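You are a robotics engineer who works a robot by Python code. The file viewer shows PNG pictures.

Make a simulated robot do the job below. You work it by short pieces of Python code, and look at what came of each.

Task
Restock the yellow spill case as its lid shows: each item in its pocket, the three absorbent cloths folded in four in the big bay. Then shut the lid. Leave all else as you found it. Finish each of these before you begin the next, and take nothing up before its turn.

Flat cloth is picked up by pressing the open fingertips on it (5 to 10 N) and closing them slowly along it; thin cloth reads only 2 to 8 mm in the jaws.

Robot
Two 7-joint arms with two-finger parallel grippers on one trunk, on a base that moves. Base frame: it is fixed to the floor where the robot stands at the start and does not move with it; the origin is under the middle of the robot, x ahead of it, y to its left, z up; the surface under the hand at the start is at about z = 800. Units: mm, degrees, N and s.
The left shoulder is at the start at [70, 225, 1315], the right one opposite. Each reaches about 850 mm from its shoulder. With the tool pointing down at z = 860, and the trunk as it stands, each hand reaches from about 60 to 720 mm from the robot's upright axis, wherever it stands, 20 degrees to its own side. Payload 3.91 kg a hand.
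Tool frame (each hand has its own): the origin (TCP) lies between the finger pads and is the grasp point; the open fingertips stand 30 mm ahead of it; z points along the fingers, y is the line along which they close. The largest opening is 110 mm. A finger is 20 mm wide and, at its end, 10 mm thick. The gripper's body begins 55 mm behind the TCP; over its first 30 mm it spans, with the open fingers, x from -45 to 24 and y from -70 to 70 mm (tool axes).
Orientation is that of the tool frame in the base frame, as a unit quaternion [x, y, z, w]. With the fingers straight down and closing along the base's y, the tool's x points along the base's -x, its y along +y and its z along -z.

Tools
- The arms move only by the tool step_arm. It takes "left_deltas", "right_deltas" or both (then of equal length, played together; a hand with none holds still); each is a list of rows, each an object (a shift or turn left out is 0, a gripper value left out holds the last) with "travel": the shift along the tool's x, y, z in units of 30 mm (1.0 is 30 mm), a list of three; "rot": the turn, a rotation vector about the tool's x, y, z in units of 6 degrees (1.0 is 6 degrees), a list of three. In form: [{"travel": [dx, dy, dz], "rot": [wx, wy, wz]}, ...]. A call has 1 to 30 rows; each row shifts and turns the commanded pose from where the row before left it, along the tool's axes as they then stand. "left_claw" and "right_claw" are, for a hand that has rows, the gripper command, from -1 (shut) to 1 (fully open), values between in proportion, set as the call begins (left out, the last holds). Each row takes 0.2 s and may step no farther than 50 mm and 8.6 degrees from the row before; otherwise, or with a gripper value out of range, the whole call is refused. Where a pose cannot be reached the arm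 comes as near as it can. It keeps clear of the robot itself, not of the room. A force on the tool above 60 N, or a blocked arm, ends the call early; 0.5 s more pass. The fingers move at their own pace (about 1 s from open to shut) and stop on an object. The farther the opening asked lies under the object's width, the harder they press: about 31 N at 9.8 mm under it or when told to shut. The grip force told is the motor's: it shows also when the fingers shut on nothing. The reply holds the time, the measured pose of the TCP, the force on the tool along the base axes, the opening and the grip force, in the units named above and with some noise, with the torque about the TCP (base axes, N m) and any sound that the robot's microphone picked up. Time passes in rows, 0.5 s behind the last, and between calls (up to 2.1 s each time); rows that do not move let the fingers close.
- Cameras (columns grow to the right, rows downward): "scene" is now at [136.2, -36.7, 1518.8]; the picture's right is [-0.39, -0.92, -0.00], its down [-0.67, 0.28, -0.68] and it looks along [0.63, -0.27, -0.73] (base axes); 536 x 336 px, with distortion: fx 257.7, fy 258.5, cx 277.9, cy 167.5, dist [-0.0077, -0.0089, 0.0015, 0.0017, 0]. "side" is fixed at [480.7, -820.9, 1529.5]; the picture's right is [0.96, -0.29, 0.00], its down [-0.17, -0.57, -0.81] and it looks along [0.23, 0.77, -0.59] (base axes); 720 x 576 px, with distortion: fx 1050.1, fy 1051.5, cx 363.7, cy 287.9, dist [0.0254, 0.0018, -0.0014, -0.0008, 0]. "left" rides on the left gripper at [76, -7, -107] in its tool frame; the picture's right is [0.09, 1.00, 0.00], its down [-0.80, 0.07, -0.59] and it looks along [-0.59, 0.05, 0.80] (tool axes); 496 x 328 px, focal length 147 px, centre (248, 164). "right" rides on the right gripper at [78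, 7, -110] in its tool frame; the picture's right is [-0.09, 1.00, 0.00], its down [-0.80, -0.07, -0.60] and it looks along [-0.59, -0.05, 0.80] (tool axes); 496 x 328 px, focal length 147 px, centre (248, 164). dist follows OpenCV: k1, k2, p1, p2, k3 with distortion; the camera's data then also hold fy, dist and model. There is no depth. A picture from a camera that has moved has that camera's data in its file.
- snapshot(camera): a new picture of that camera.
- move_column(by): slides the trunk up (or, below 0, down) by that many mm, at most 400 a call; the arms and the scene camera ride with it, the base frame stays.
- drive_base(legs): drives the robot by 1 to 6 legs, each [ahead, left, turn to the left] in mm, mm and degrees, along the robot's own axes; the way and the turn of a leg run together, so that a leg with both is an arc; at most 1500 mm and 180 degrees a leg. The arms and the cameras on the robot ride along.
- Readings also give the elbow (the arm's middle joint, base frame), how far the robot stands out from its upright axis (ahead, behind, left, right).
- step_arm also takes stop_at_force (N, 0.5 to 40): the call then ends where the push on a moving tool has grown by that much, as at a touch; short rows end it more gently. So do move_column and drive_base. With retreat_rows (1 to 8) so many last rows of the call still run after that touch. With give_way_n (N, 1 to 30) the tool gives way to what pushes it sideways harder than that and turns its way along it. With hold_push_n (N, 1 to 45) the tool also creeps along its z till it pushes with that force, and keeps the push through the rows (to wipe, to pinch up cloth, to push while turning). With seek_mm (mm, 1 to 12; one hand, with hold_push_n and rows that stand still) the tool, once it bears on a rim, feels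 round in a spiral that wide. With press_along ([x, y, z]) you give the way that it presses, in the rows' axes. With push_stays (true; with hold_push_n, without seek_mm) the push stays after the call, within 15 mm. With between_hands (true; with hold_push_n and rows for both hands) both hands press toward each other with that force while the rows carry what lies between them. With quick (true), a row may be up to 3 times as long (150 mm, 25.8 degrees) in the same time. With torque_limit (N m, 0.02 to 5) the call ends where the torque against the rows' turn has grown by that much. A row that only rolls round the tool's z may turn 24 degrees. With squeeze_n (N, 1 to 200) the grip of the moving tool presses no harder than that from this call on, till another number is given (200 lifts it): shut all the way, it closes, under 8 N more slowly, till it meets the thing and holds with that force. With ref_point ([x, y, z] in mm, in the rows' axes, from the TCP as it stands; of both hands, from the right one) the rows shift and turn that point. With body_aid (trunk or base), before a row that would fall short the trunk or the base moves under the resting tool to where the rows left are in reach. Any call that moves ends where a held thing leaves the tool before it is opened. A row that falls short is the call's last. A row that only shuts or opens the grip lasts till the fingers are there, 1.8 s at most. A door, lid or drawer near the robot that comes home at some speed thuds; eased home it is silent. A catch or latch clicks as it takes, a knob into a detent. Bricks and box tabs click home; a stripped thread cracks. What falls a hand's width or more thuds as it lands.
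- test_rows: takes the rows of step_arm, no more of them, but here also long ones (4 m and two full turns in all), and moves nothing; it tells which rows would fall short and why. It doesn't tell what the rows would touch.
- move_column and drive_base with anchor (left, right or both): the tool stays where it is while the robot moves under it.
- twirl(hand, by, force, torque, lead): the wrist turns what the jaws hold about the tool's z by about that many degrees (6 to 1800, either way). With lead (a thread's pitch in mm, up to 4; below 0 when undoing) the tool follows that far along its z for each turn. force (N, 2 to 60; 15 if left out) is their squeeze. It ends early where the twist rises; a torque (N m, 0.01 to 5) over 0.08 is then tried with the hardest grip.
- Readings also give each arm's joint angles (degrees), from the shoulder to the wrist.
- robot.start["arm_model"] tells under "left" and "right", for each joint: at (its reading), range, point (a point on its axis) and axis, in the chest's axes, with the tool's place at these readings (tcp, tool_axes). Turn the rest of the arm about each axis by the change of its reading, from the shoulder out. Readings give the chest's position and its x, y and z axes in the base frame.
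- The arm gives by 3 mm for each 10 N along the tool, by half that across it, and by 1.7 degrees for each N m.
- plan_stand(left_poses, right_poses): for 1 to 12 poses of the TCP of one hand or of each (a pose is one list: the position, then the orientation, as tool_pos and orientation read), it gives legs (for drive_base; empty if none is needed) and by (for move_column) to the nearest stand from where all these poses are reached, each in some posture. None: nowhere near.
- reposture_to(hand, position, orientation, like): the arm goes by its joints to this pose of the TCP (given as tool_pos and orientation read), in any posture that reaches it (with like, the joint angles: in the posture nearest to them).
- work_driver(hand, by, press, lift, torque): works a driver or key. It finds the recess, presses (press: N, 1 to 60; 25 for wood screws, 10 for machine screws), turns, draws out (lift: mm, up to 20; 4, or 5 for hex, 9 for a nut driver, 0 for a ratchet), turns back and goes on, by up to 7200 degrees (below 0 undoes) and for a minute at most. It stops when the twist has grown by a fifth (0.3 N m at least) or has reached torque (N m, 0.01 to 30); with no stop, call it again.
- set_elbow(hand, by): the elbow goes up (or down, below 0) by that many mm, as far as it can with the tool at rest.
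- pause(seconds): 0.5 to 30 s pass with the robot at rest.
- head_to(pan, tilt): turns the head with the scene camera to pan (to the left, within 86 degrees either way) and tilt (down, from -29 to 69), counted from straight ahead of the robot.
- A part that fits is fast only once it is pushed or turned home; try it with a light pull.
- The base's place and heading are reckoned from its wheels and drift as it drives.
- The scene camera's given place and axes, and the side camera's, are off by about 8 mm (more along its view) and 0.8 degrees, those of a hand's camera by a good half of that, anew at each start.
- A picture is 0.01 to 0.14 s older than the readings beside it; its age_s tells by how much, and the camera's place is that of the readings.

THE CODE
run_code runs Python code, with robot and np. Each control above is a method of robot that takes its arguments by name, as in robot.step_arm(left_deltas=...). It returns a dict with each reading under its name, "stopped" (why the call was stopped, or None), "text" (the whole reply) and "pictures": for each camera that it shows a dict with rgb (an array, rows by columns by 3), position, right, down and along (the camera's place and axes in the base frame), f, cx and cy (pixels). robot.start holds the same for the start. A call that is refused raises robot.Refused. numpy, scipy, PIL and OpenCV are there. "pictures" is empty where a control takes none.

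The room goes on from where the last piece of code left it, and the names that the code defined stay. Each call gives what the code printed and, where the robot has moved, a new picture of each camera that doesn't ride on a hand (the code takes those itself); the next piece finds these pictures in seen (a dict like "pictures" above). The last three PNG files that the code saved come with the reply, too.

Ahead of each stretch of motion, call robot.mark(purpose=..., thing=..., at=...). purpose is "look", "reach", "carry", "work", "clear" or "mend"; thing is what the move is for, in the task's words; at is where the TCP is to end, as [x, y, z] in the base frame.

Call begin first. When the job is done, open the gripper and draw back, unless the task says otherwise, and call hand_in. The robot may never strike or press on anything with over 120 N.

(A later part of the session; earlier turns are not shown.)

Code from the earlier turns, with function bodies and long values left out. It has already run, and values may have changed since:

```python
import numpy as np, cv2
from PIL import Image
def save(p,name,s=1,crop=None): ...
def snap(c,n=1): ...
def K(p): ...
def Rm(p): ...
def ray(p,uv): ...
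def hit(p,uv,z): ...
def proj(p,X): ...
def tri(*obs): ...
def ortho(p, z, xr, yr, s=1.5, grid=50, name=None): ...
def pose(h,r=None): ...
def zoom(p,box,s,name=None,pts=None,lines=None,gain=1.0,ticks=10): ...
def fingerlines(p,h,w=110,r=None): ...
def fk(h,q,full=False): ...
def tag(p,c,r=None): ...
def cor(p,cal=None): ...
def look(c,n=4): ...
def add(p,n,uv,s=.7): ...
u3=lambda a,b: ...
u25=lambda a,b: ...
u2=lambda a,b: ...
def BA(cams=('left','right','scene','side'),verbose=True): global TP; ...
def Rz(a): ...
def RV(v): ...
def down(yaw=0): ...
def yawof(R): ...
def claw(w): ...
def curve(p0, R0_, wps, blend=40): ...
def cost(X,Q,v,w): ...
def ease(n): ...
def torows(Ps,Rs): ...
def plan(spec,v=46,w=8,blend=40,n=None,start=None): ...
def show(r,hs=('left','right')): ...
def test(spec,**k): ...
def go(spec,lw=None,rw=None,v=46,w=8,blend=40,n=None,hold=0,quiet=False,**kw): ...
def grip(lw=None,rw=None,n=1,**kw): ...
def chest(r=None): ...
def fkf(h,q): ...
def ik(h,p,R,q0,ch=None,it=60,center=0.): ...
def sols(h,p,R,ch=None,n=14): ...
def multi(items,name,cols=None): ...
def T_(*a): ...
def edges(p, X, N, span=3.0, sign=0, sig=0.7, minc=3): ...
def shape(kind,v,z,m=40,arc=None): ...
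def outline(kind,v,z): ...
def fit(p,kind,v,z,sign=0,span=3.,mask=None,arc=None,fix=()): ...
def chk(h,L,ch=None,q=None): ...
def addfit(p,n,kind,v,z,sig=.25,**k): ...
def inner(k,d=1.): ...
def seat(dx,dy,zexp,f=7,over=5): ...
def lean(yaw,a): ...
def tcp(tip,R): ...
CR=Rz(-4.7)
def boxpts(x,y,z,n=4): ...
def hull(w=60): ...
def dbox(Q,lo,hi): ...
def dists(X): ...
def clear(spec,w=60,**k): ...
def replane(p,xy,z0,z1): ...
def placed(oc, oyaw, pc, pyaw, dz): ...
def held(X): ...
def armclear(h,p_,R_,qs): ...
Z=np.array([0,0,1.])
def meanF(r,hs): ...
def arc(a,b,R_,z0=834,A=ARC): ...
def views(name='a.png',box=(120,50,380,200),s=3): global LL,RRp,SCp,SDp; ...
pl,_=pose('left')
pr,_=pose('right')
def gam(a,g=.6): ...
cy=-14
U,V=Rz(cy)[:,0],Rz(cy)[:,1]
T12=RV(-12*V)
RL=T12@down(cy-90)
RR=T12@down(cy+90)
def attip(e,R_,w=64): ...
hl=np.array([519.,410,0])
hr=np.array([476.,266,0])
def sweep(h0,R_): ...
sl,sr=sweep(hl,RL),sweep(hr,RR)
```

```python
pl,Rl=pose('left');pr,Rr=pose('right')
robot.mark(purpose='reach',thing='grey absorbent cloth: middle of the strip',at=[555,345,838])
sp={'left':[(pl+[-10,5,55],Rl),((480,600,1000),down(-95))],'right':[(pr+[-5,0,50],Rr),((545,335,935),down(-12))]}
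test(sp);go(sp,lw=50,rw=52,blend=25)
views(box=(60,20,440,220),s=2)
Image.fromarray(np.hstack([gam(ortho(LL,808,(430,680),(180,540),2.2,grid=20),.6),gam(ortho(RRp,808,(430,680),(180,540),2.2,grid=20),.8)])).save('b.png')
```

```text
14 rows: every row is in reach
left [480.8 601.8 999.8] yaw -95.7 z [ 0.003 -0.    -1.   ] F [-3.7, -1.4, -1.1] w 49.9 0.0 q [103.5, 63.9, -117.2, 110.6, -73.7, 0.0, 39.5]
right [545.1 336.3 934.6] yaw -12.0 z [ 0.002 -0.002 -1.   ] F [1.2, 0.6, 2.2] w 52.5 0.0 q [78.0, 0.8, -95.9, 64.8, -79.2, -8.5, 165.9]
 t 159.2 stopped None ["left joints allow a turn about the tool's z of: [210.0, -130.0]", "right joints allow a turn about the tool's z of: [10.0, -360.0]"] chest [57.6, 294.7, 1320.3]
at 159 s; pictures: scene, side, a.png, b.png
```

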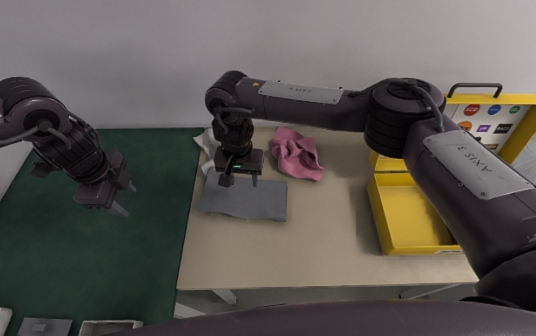

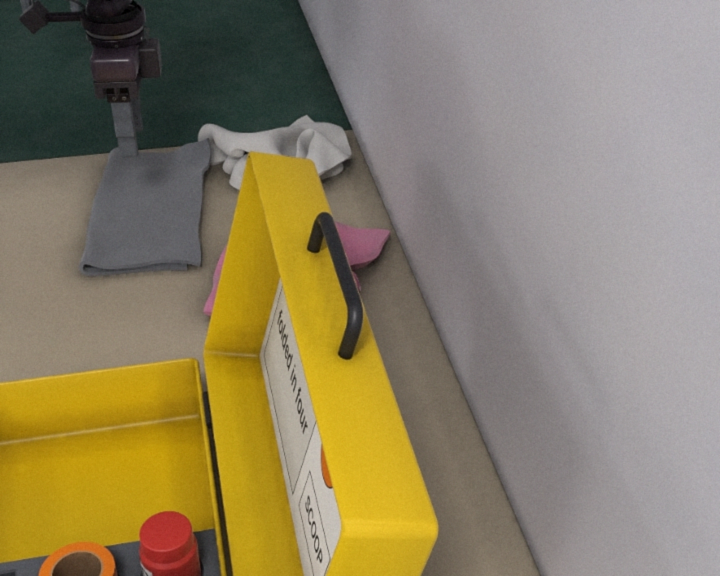

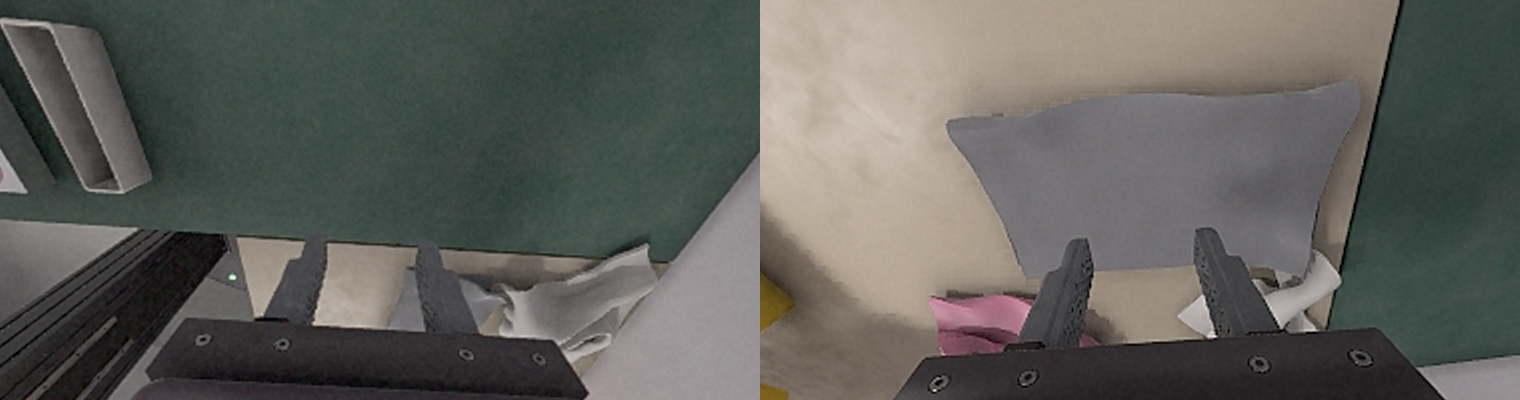

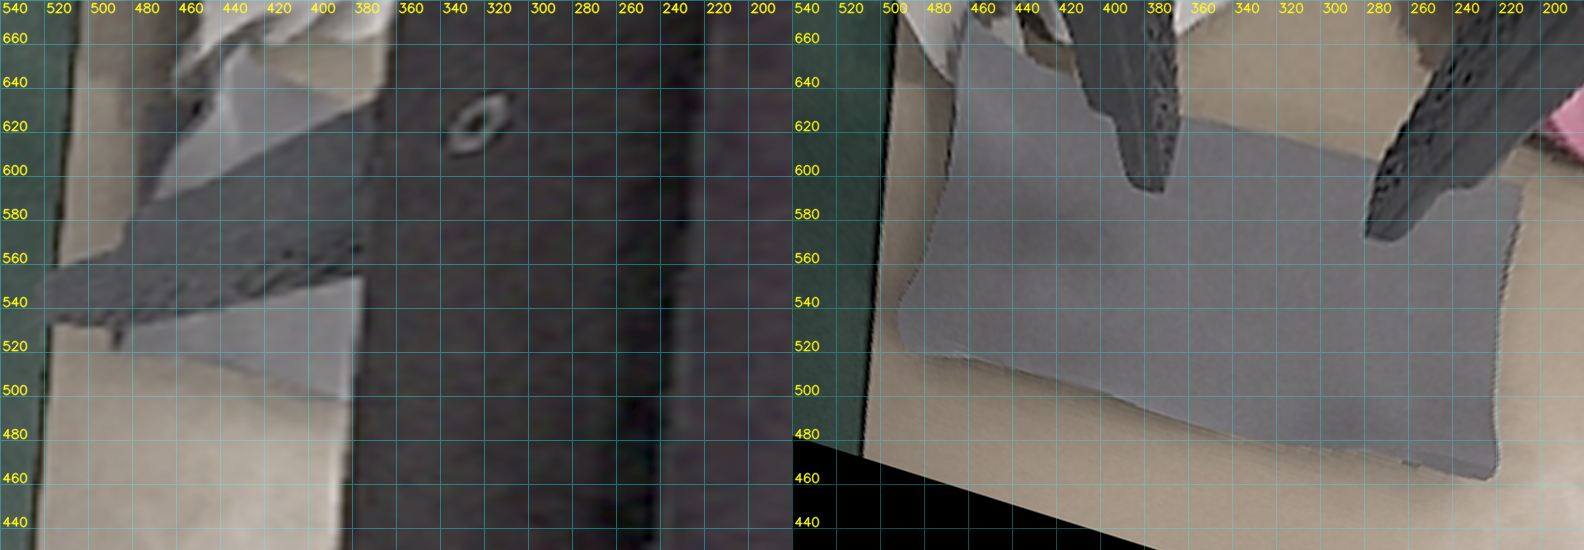

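```python
RR=down(-9.5);c=np.array([553.,347,0])
go({'right':[(c+Z*880,RR),(c+Z*840,RR)]},v=25,blend=10)
robot.mark(purpose='work',thing='grey absorbent cloth: second fold',at=(c+Z*990).round().tolist())
r=grip(rw=52,n=3,hold_push_n=8,push_stays=True)
r=grip(rw=0,n=6,hold_push_n=8,squeeze_n=30)
a=zoom(look('right',2),(150,70,350,200),4,gain=1.3,ticks=0)
go({'right':[(c+Z*900-10*U,RR),(c+Z*990-30*U,RR)]},v=22)
views(box=(60,20,440,220),s=2)
Image.fromarray(np.hstack([a,zoom(RRp,(150,70,350,200),4,gain=1.3,ticks=0)])).save('a.png')
zoom(SDp,(0,0,260,280),3.5,'b.png',ticks=0);zoom(SCp,(170,120,320,240),7,'c.png',gain=1.5);
```

```text
right [552.9 346.7 839.9] yaw -9.4 z [ 0.002 -0.006 -1.   ] F [0.1, 0.6, 1.0] w 52.5 0.0 q [69.1, -7.8, -102.4, 45.1, -68.8, -8.6, 153.2]
 t 161.2 stopped None ["right joints allow a turn about the tool's z of: [80.0, -360.0]"] chest [57.3, 295.1, 1320.3]
right [552.7 346.3 837.6] yaw -9.3 z [ 0.003 -0.006 -1.   ] F [-0.4, 0.0, 5.5] w 52.5 0.8 q [68.8, -8.0, -102.6, 44.6, -68.5, -8.5, 152.7]
 t 162.0 stopped None ["right joints allow a turn about the tool's z of: [80.0, -360.0]"] chest [56.6, 295.0, 1320.4]
right [552.8 346.3 838.5] yaw -9.2 z [ 0.005 -0.01  -1.   ] F [-0.3, -0.4, 7.8] w 10.4 28.3 q [68.8, -8.1, -102.4, 44.5, -68.7, -8.9, 152.7]
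 t 165.0 stopped None ["right joints allow a turn about the tool's z of: [80.0, -360.0]"] chest [56.4, 294.6, 1320.3]
right [524.3 353.3 987.1] yaw -9.8 z [-0.001  0.01  -1.   ] F [1.8, 0.4, 1.5] w 9.0 24.2 q [87.1, 0.6, -99.2, 74.0, -79.7, -0.2, 173.4]
 t 167.2 stopped None ["right joints allow a turn about the tool's z of: [0.0, -270.0]"] chest [57.4, 294.9, 1320.5]
at 169 s; pictures: scene, side, a.png, b.png, c.png
```

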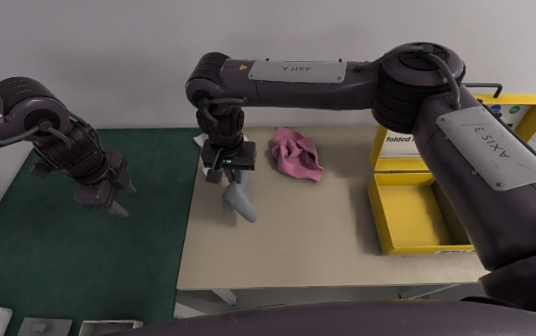

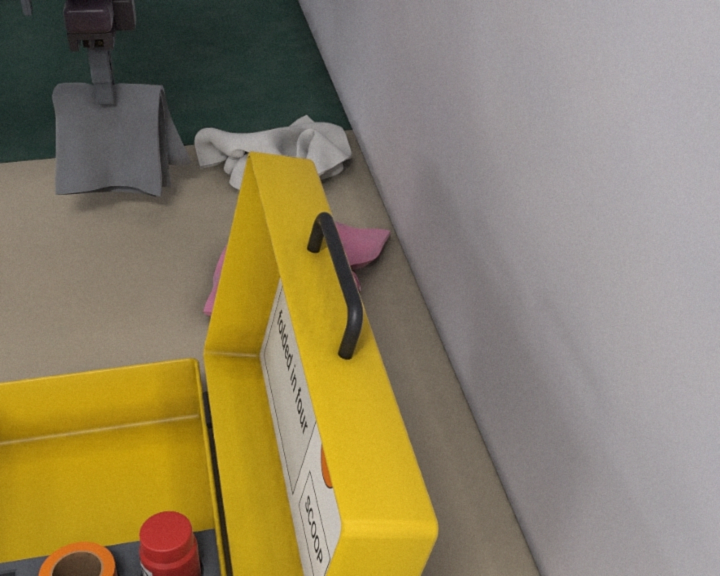

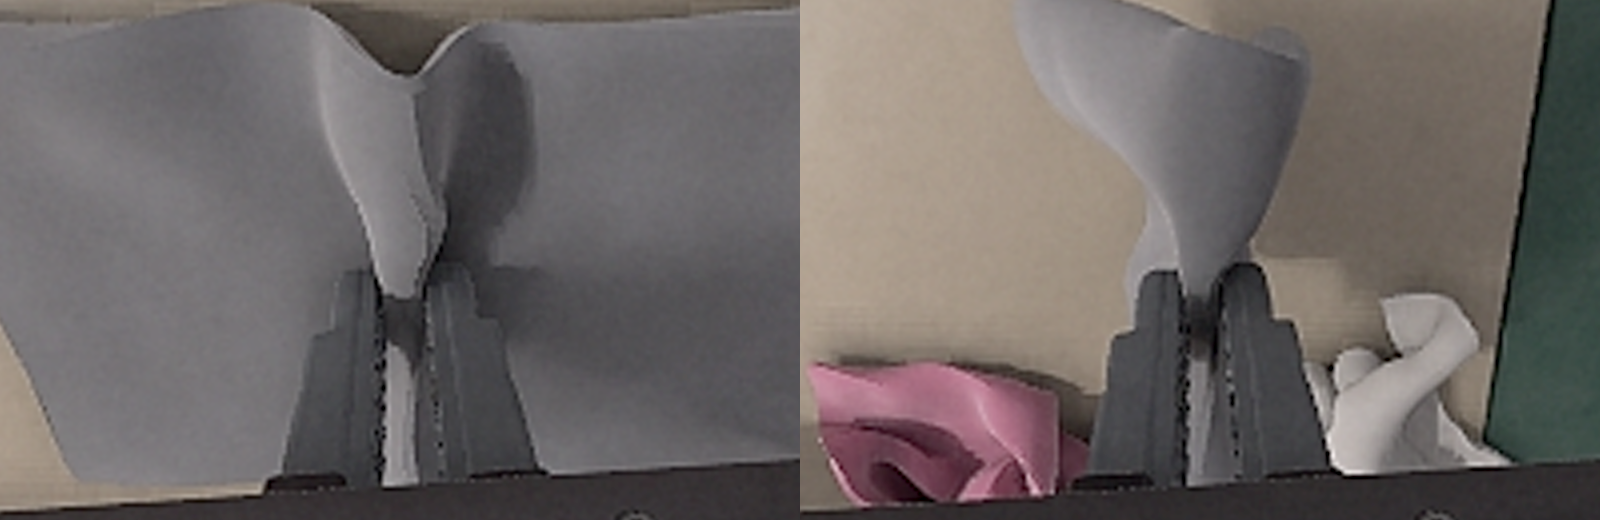

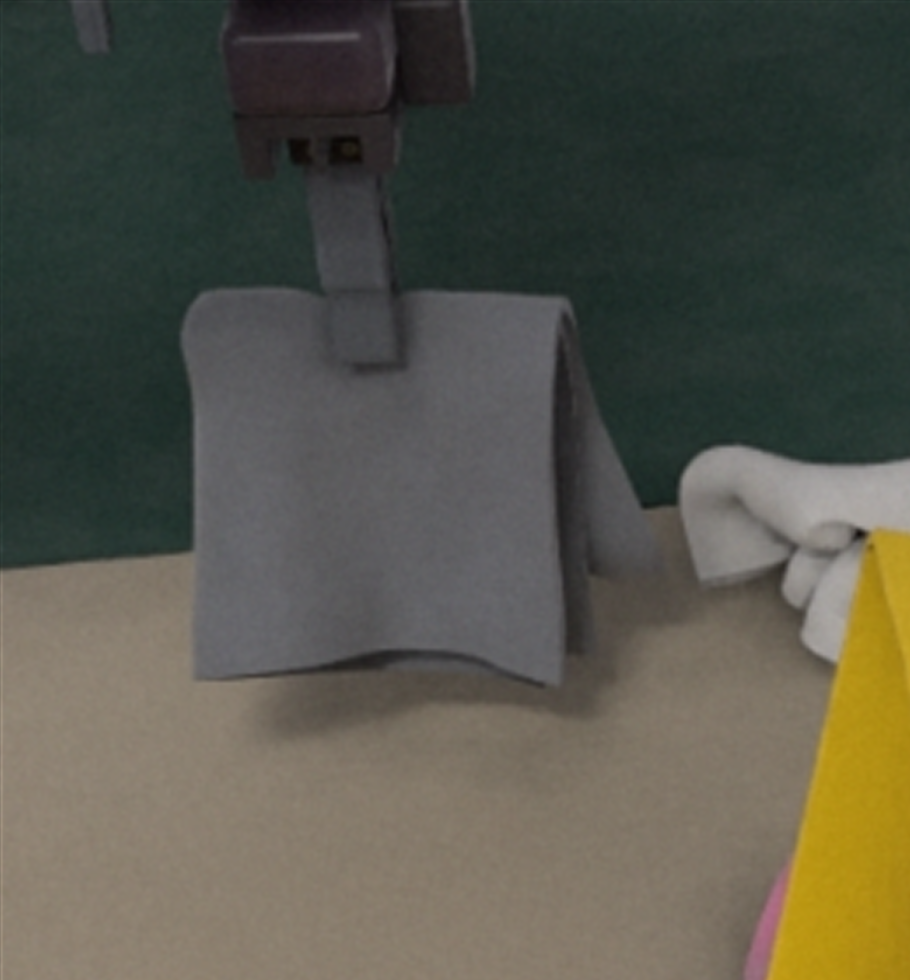

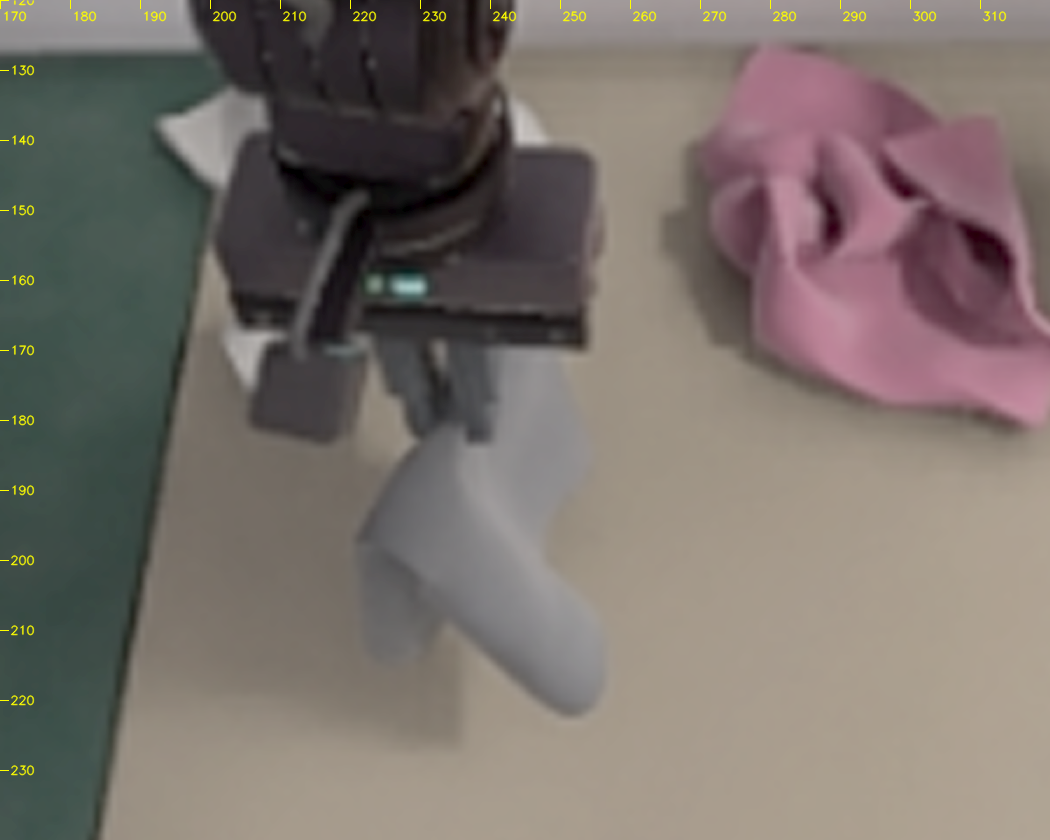

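```python
RB=down(-4.7)
def bay(v,zt,u=0):  # v: mm right of the left rim, zt: fingertip height
    return np.array([442.,-34,0])+CR@np.array([u,-v,0])+Z*(zt+30)
sp={'right':[(bay(-150,955),RB),(bay(-30,948),RB),(bay(28,914),RB),(bay(88,880),RB),(bay(133,832),RB)]}
clear(sp,w=10);test(sp)
robot.mark(purpose='carry',thing='grey absorbent cloth, folded in four',at=bay(133,832).round().tolist())
go({'right':sp['right'][:1]},v=38,quiet=True) if False else None
go(sp,v=26,blend=30)
RRp=look('right',2);SDp=look('side',2);SCp=look('scene',4)
zoom(RRp,(100,0,420,210),4,'a.png',gain=1.3,ticks=0);zoom(SDp,(0,300,260,576),3.5,'b.png',ticks=0);
```

```text
right 14 rows; clearance {'lid': (84, 'body', 14), 'case': (-32, 'finger', 14), 'wall': (261, 'wrist', 0), 'bottles': (17, 'body', 14)}
14 rows: every row is in reach
right [ 431.9 -167.6  863.7] yaw -4.8 z [-0.004 -0.002 -1.   ] F [1.0, 1.7, 1.0] w 8.7 23.2 q [81.6, 76.8, -118.3, 92.3, -53.6, -3.5, 109.9]
 t 175.0 stopped None ["right joints allow a turn about the tool's z of: [60.0, -280.0]"] chest [56.3, 291.7, 1322.4]
at 175 s; pictures: scene, side, a.png, b.png
```

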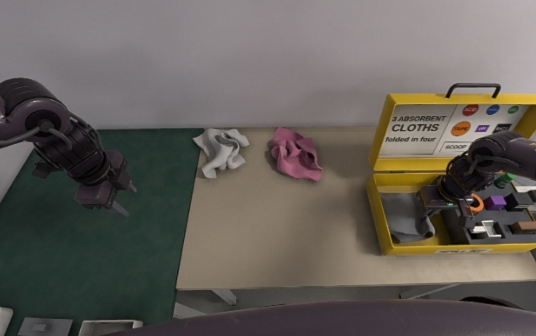

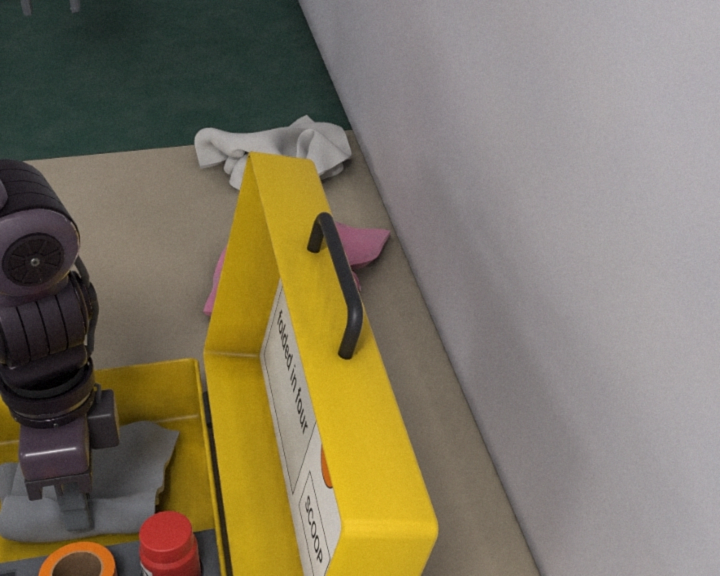

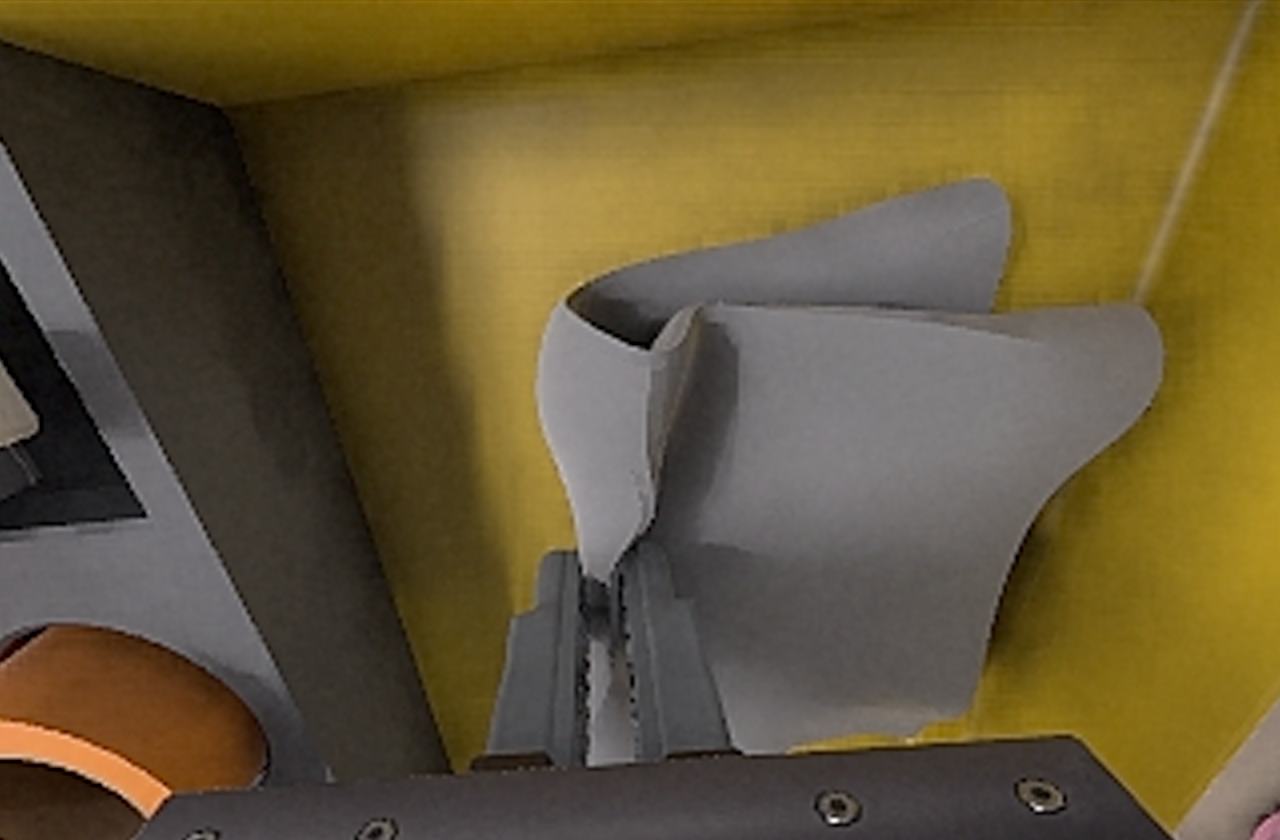

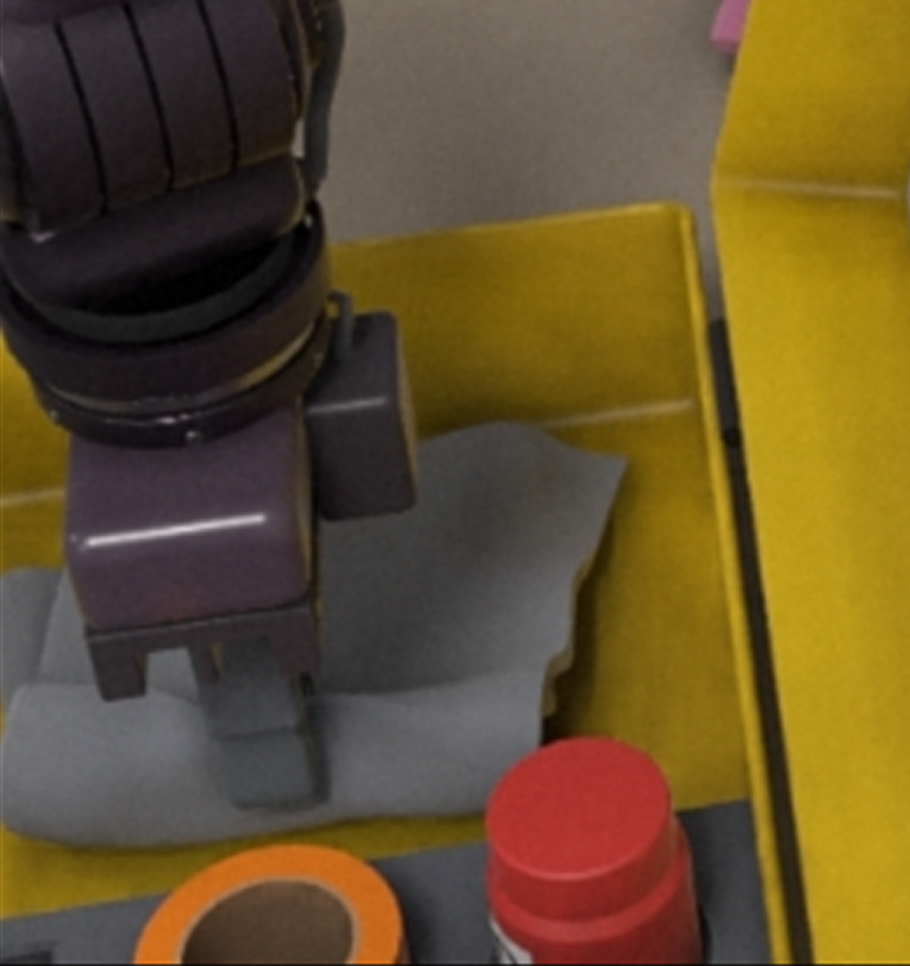

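```python
Image.fromarray(np.hstack([gam(ortho(RRp,815,(310,560),(-260,-10),3,grid=20),.8),gam(ortho(SDp,815,(310,560),(-260,-10),3,grid=20),.8)])).save('a.png')
zoom(SCp,(360,165,470,260),9,'b.png',gain=1.4);
```

```text
at 175 s; pictures: a.png, b.png
```

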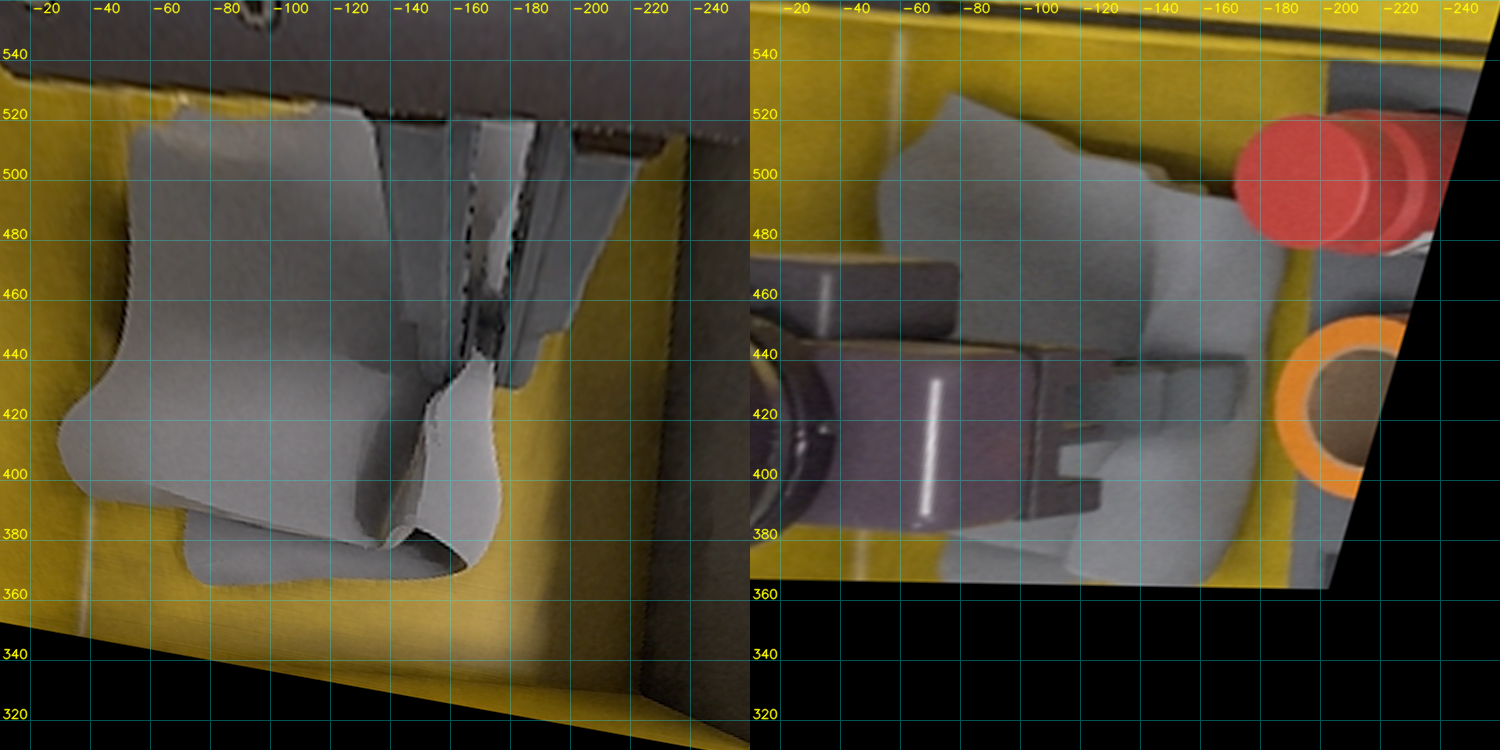

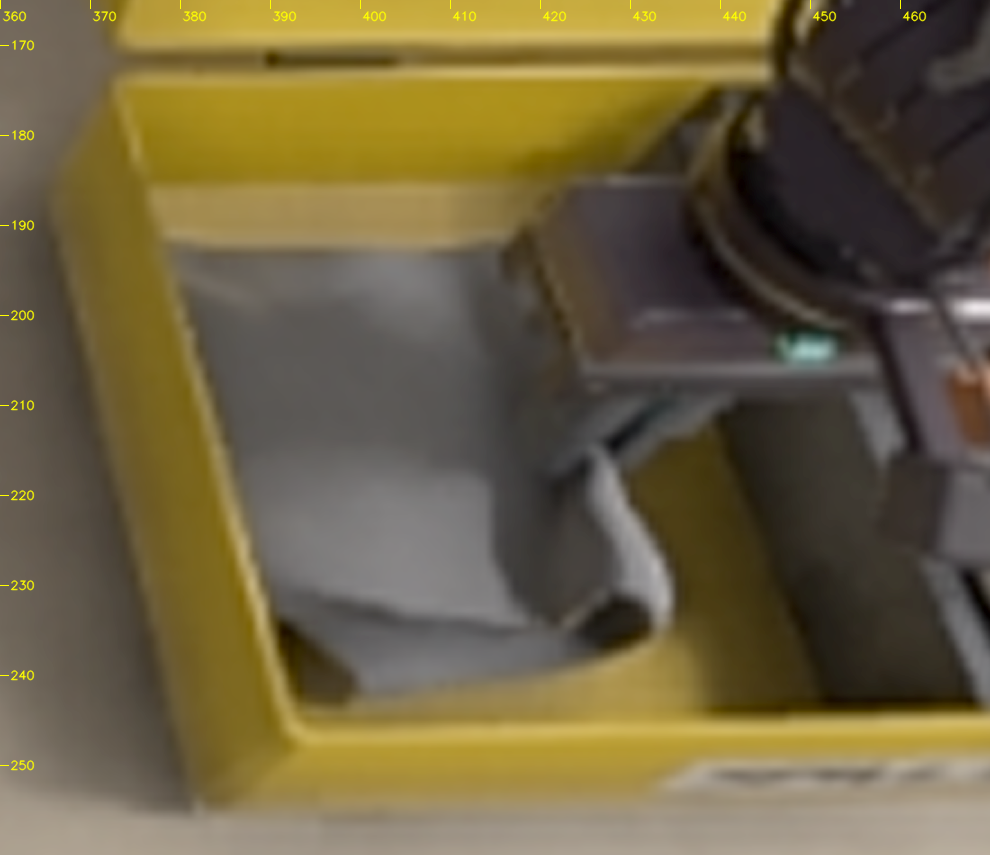

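```python
robot.mark(purpose='clear',thing='grey absorbent cloth',at=bay(160,900).round().tolist())
go({'right':[(bay(146,832),RB)]},rw=44,n=4)
a=zoom(look('right',2),(150,20,420,200),3,gain=1.3,ticks=0)
go({'right':[(bay(160,848),RB),(bay(168,875),RB),(bay(160,905),RB)]},v=12,blend=10)
RRp=look('right',2);SDp=look('side',2);SCp=look('scene',4)
Image.fromarray(np.hstack([a,zoom(RRp,(150,20,420,200),3,gain=1.3,ticks=0)])).save('a.png');zoom(SDp,(0,300,260,576),3.5,'b.png',ticks=0);
```

```text
right [ 430.8 -179.8  861.2] yaw -4.4 z [-0.004 -0.002 -1.   ] F [0.0, 2.2, -0.3] w 43.8 0.0 q [81.1, 77.1, -118.4, 90.5, -53.1, -2.4, 107.6]
 t 176.3 stopped None ["right joints allow a turn about the tool's z of: [60.0, -280.0]"] chest [56.3, 291.7, 1322.4]
right [ 428.6 -193.5  935.6] yaw -4.8 z [ 0.004 -0.002 -1.   ] F [1.0, 0.7, 0.6] w 43.8 0.1 q [88.4, 85.6, -111.5, 96.7, -66.7, -3.0, 105.4]
 t 178.2 stopped None ["right joints allow a turn about the tool's z of: [60.0, -280.0]"] chest [56.0, 291.7, 1322.4]
at 178 s; pictures: scene, side, a.png, b.png
```

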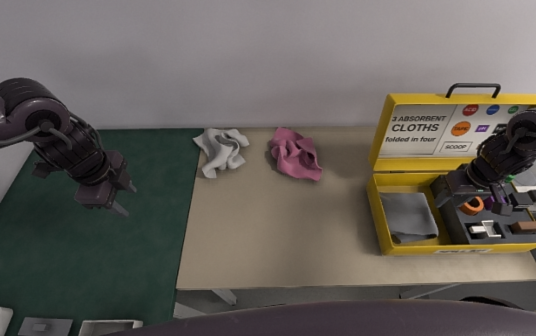

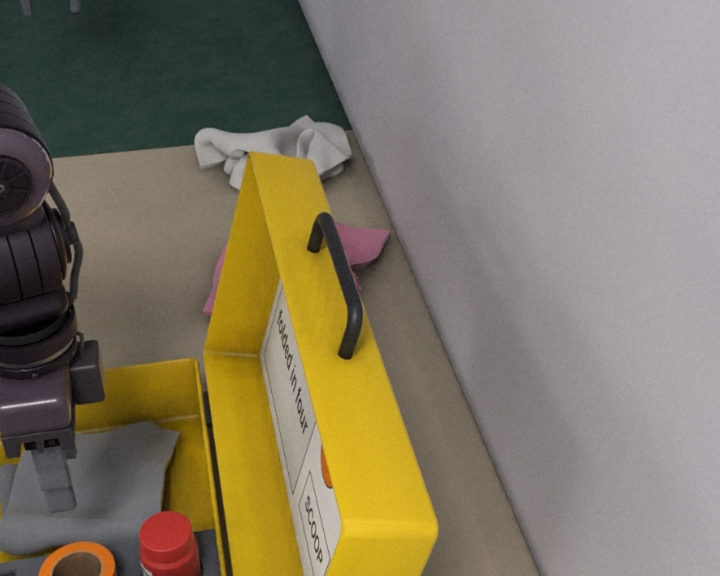

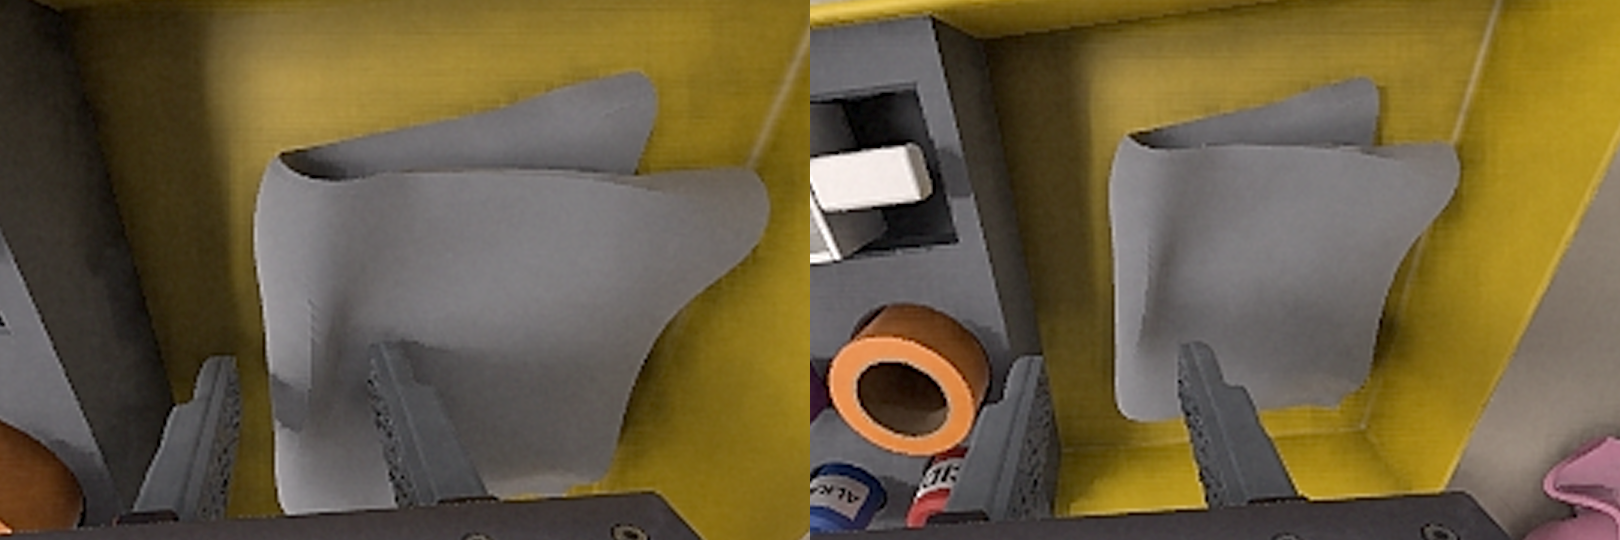

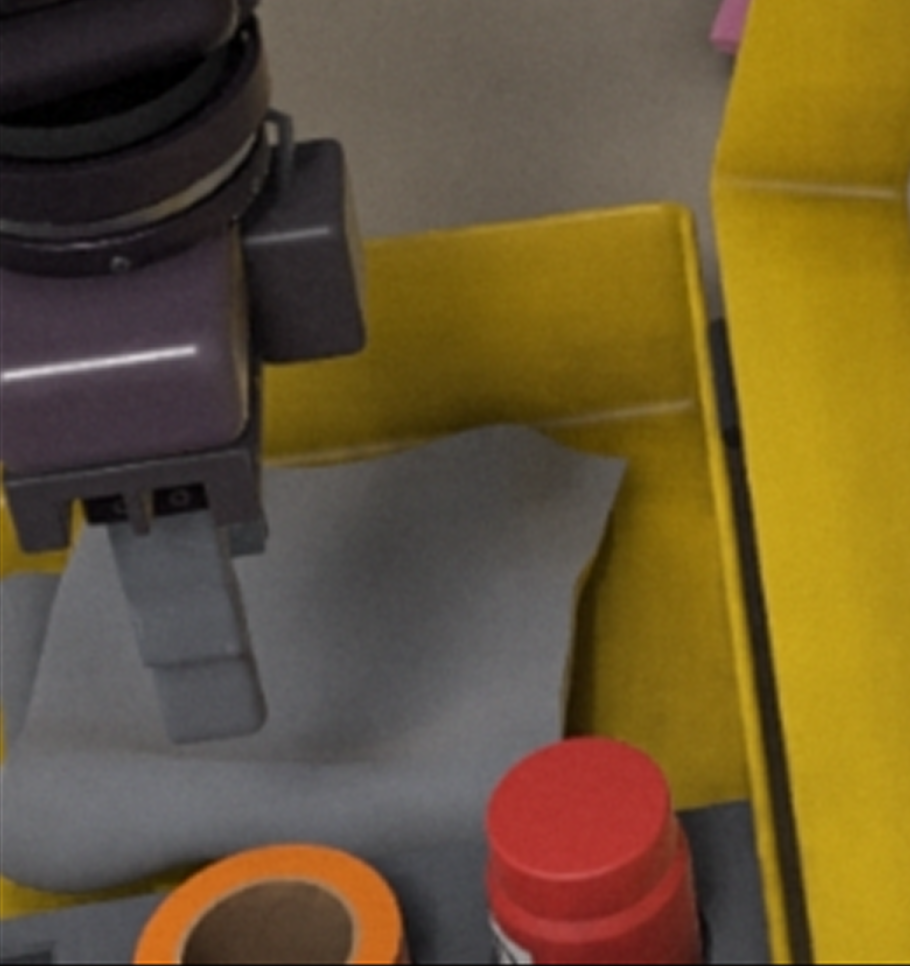

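```python
Image.fromarray(np.hstack([gam(ortho(RRp,820,(320,560),(-240,-20),3.4,grid=20),.7),gam(ortho(SCp,820,(320,560),(-240,-20),3.4,grid=20),.7)])).save('a.png')
Image.fromarray(np.hstack([gam(ortho(SDp,820,(320,560),(-240,-20),3.4,grid=20),.7),zoom(RRp,(230,25,400,175),5.44,gain=1.6)[:816]])).save('b.png')
```

```text
at 178 s; pictures: a.png, b.png
```

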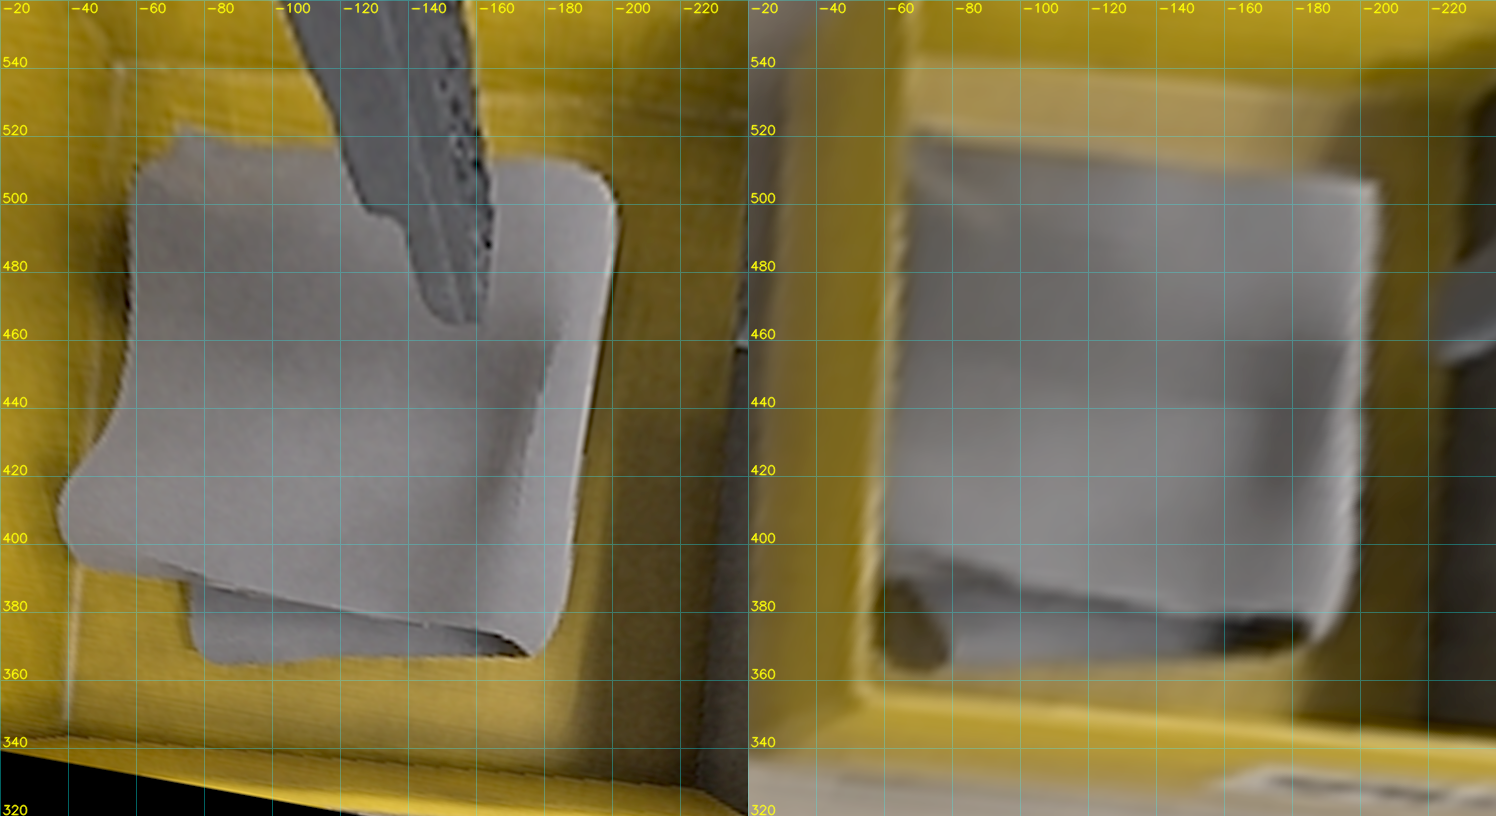

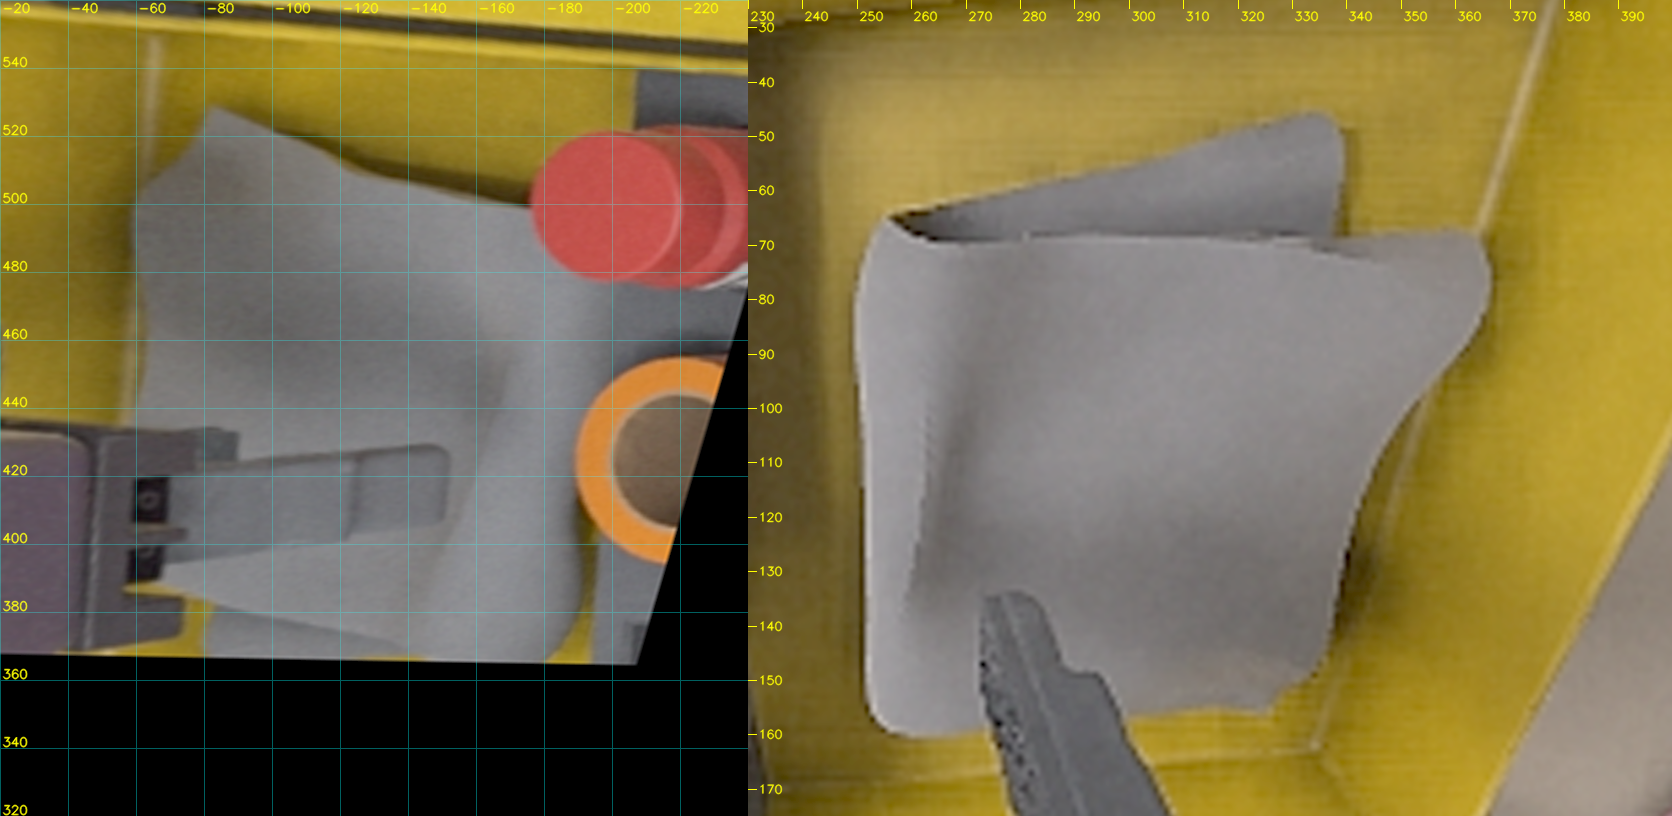

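```python
c=np.array([452.,-66,0]);RR=down(86)
robot.mark(purpose='mend',thing='grey absorbent cloth: square up the upper half',at=(c+Z*843).round().tolist())
sp={'right':[(c+[-5,-25,925],down(70)),(c+Z*890,RR),(c+Z*852,RR)]}
clear(sp,w=36);go(sp,rw=36,blend=20)
RRp=look('right',2);a=zoom(RRp,(130,20,370,200),3.3,gain=1.4,ticks=0)
Image.fromarray(np.hstack([a,gam(ortho(RRp,818,(350,548),(-220,-20),3,grid=20),.7)])).save('a.png')
```

```text
right 14 rows; clearance {'lid': (45, 'body', 14), 'case': (-34, 'finger', 14), 'wall': (282, 'body', 9), 'bottles': (49, 'finger', 0)}
right [451.4 -65.  852.2] yaw 86.1 z [ 0.002  0.004 -1.   ] F [-0.3, -0.7, 3.1] w 36.0 0.5 q [84.7, 64.6, -124.1, 98.5, -51.3, -7.5, 35.9]
 t 181.5 stopped None ["right joints allow a turn about the tool's z of: [140.0, -210.0]"] chest [56.5, 292.1, 1320.0]
at 181 s; pictures: scene, side, a.png
```

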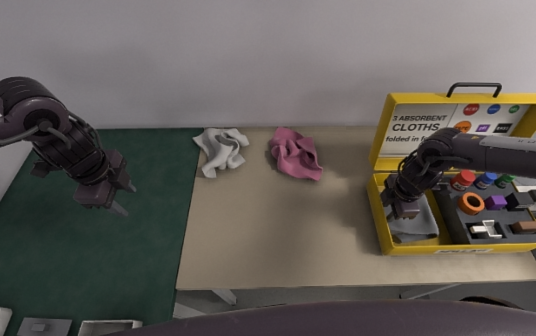

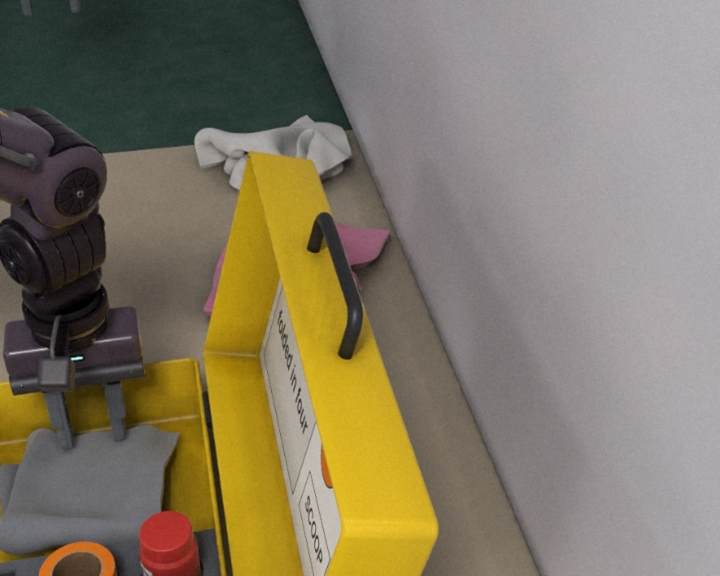

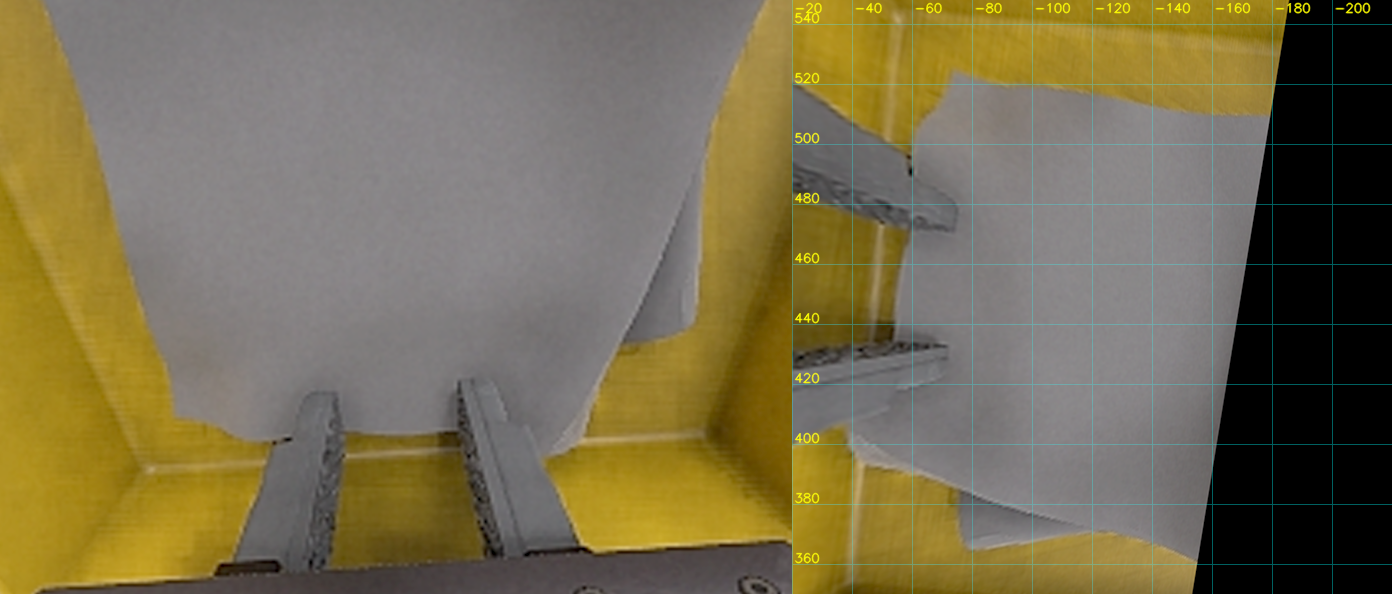

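```python
r=grip(rw=36,n=5,hold_push_n=6,push_stays=True)
r=grip(rw=0,n=5,hold_push_n=6,squeeze_n=25)
p_,R_=pose('right');a=zoom(look('right',2),(130,20,370,200),3.3,gain=1.4,ticks=0)
R2_=down(91)
go({'right':[(p_+[-3,-3,24],R_),(p_+[-25,-18,24],R2_),(p_+[-26,-18,14],R2_)]},v=10,blend=8)
RRp=look('right',2);SDp=look('side',2)
Image.fromarray(np.hstack([a,zoom(RRp,(130,20,370,200),3.3,gain=1.4,ticks=0)])).save('a.png')
Image.fromarray(np.hstack([gam(ortho(RRp,820,(320,560),(-240,-20),3.2,grid=20),.7),gam(ortho(SDp,820,(320,560),(-240,-20),3.2,grid=20),.7)])).save('b.png')
```

```text
right [451.4 -65.1 850.3] yaw 86.1 z [ 0.002  0.004 -1.   ] F [0.1, -0.7, 4.3] w 36.0 0.1 q [84.4, 64.5, -124.1, 98.3, -51.0, -7.5, 35.9]
 t 182.6 stopped None ["right joints allow a turn about the tool's z of: [140.0, -210.0]"] chest [56.4, 292.3, 1319.9]
right [451.6 -64.6 847.1] yaw 86.1 z [-0.001  0.004 -1.   ] F [0.0, -0.5, 6.0] w 0.0 7.6 q [83.9, 63.9, -124.1, 97.7, -50.8, -7.4, 35.9]
 t 188.6 stopped None ["right joints allow a turn about the tool's z of: [140.0, -210.0]"] chest [56.3, 292.5, 1319.9]
right [425.9 -83.  860.6] yaw 90.6 z [-0.003 -0.    -1.   ] F [0.8, 1.2, 0.7] w 0.0 7.2 q [82.9, 71.6, -120.9, 102.6, -53.3, -9.9, 27.9]
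 t 190.5 stopped None ["right joints allow a turn about the tool's z of: [150.0, -200.0]"] chest [56.5, 292.1, 1320.6]
at 190 s; pictures: scene, side, a.png, b.png
```

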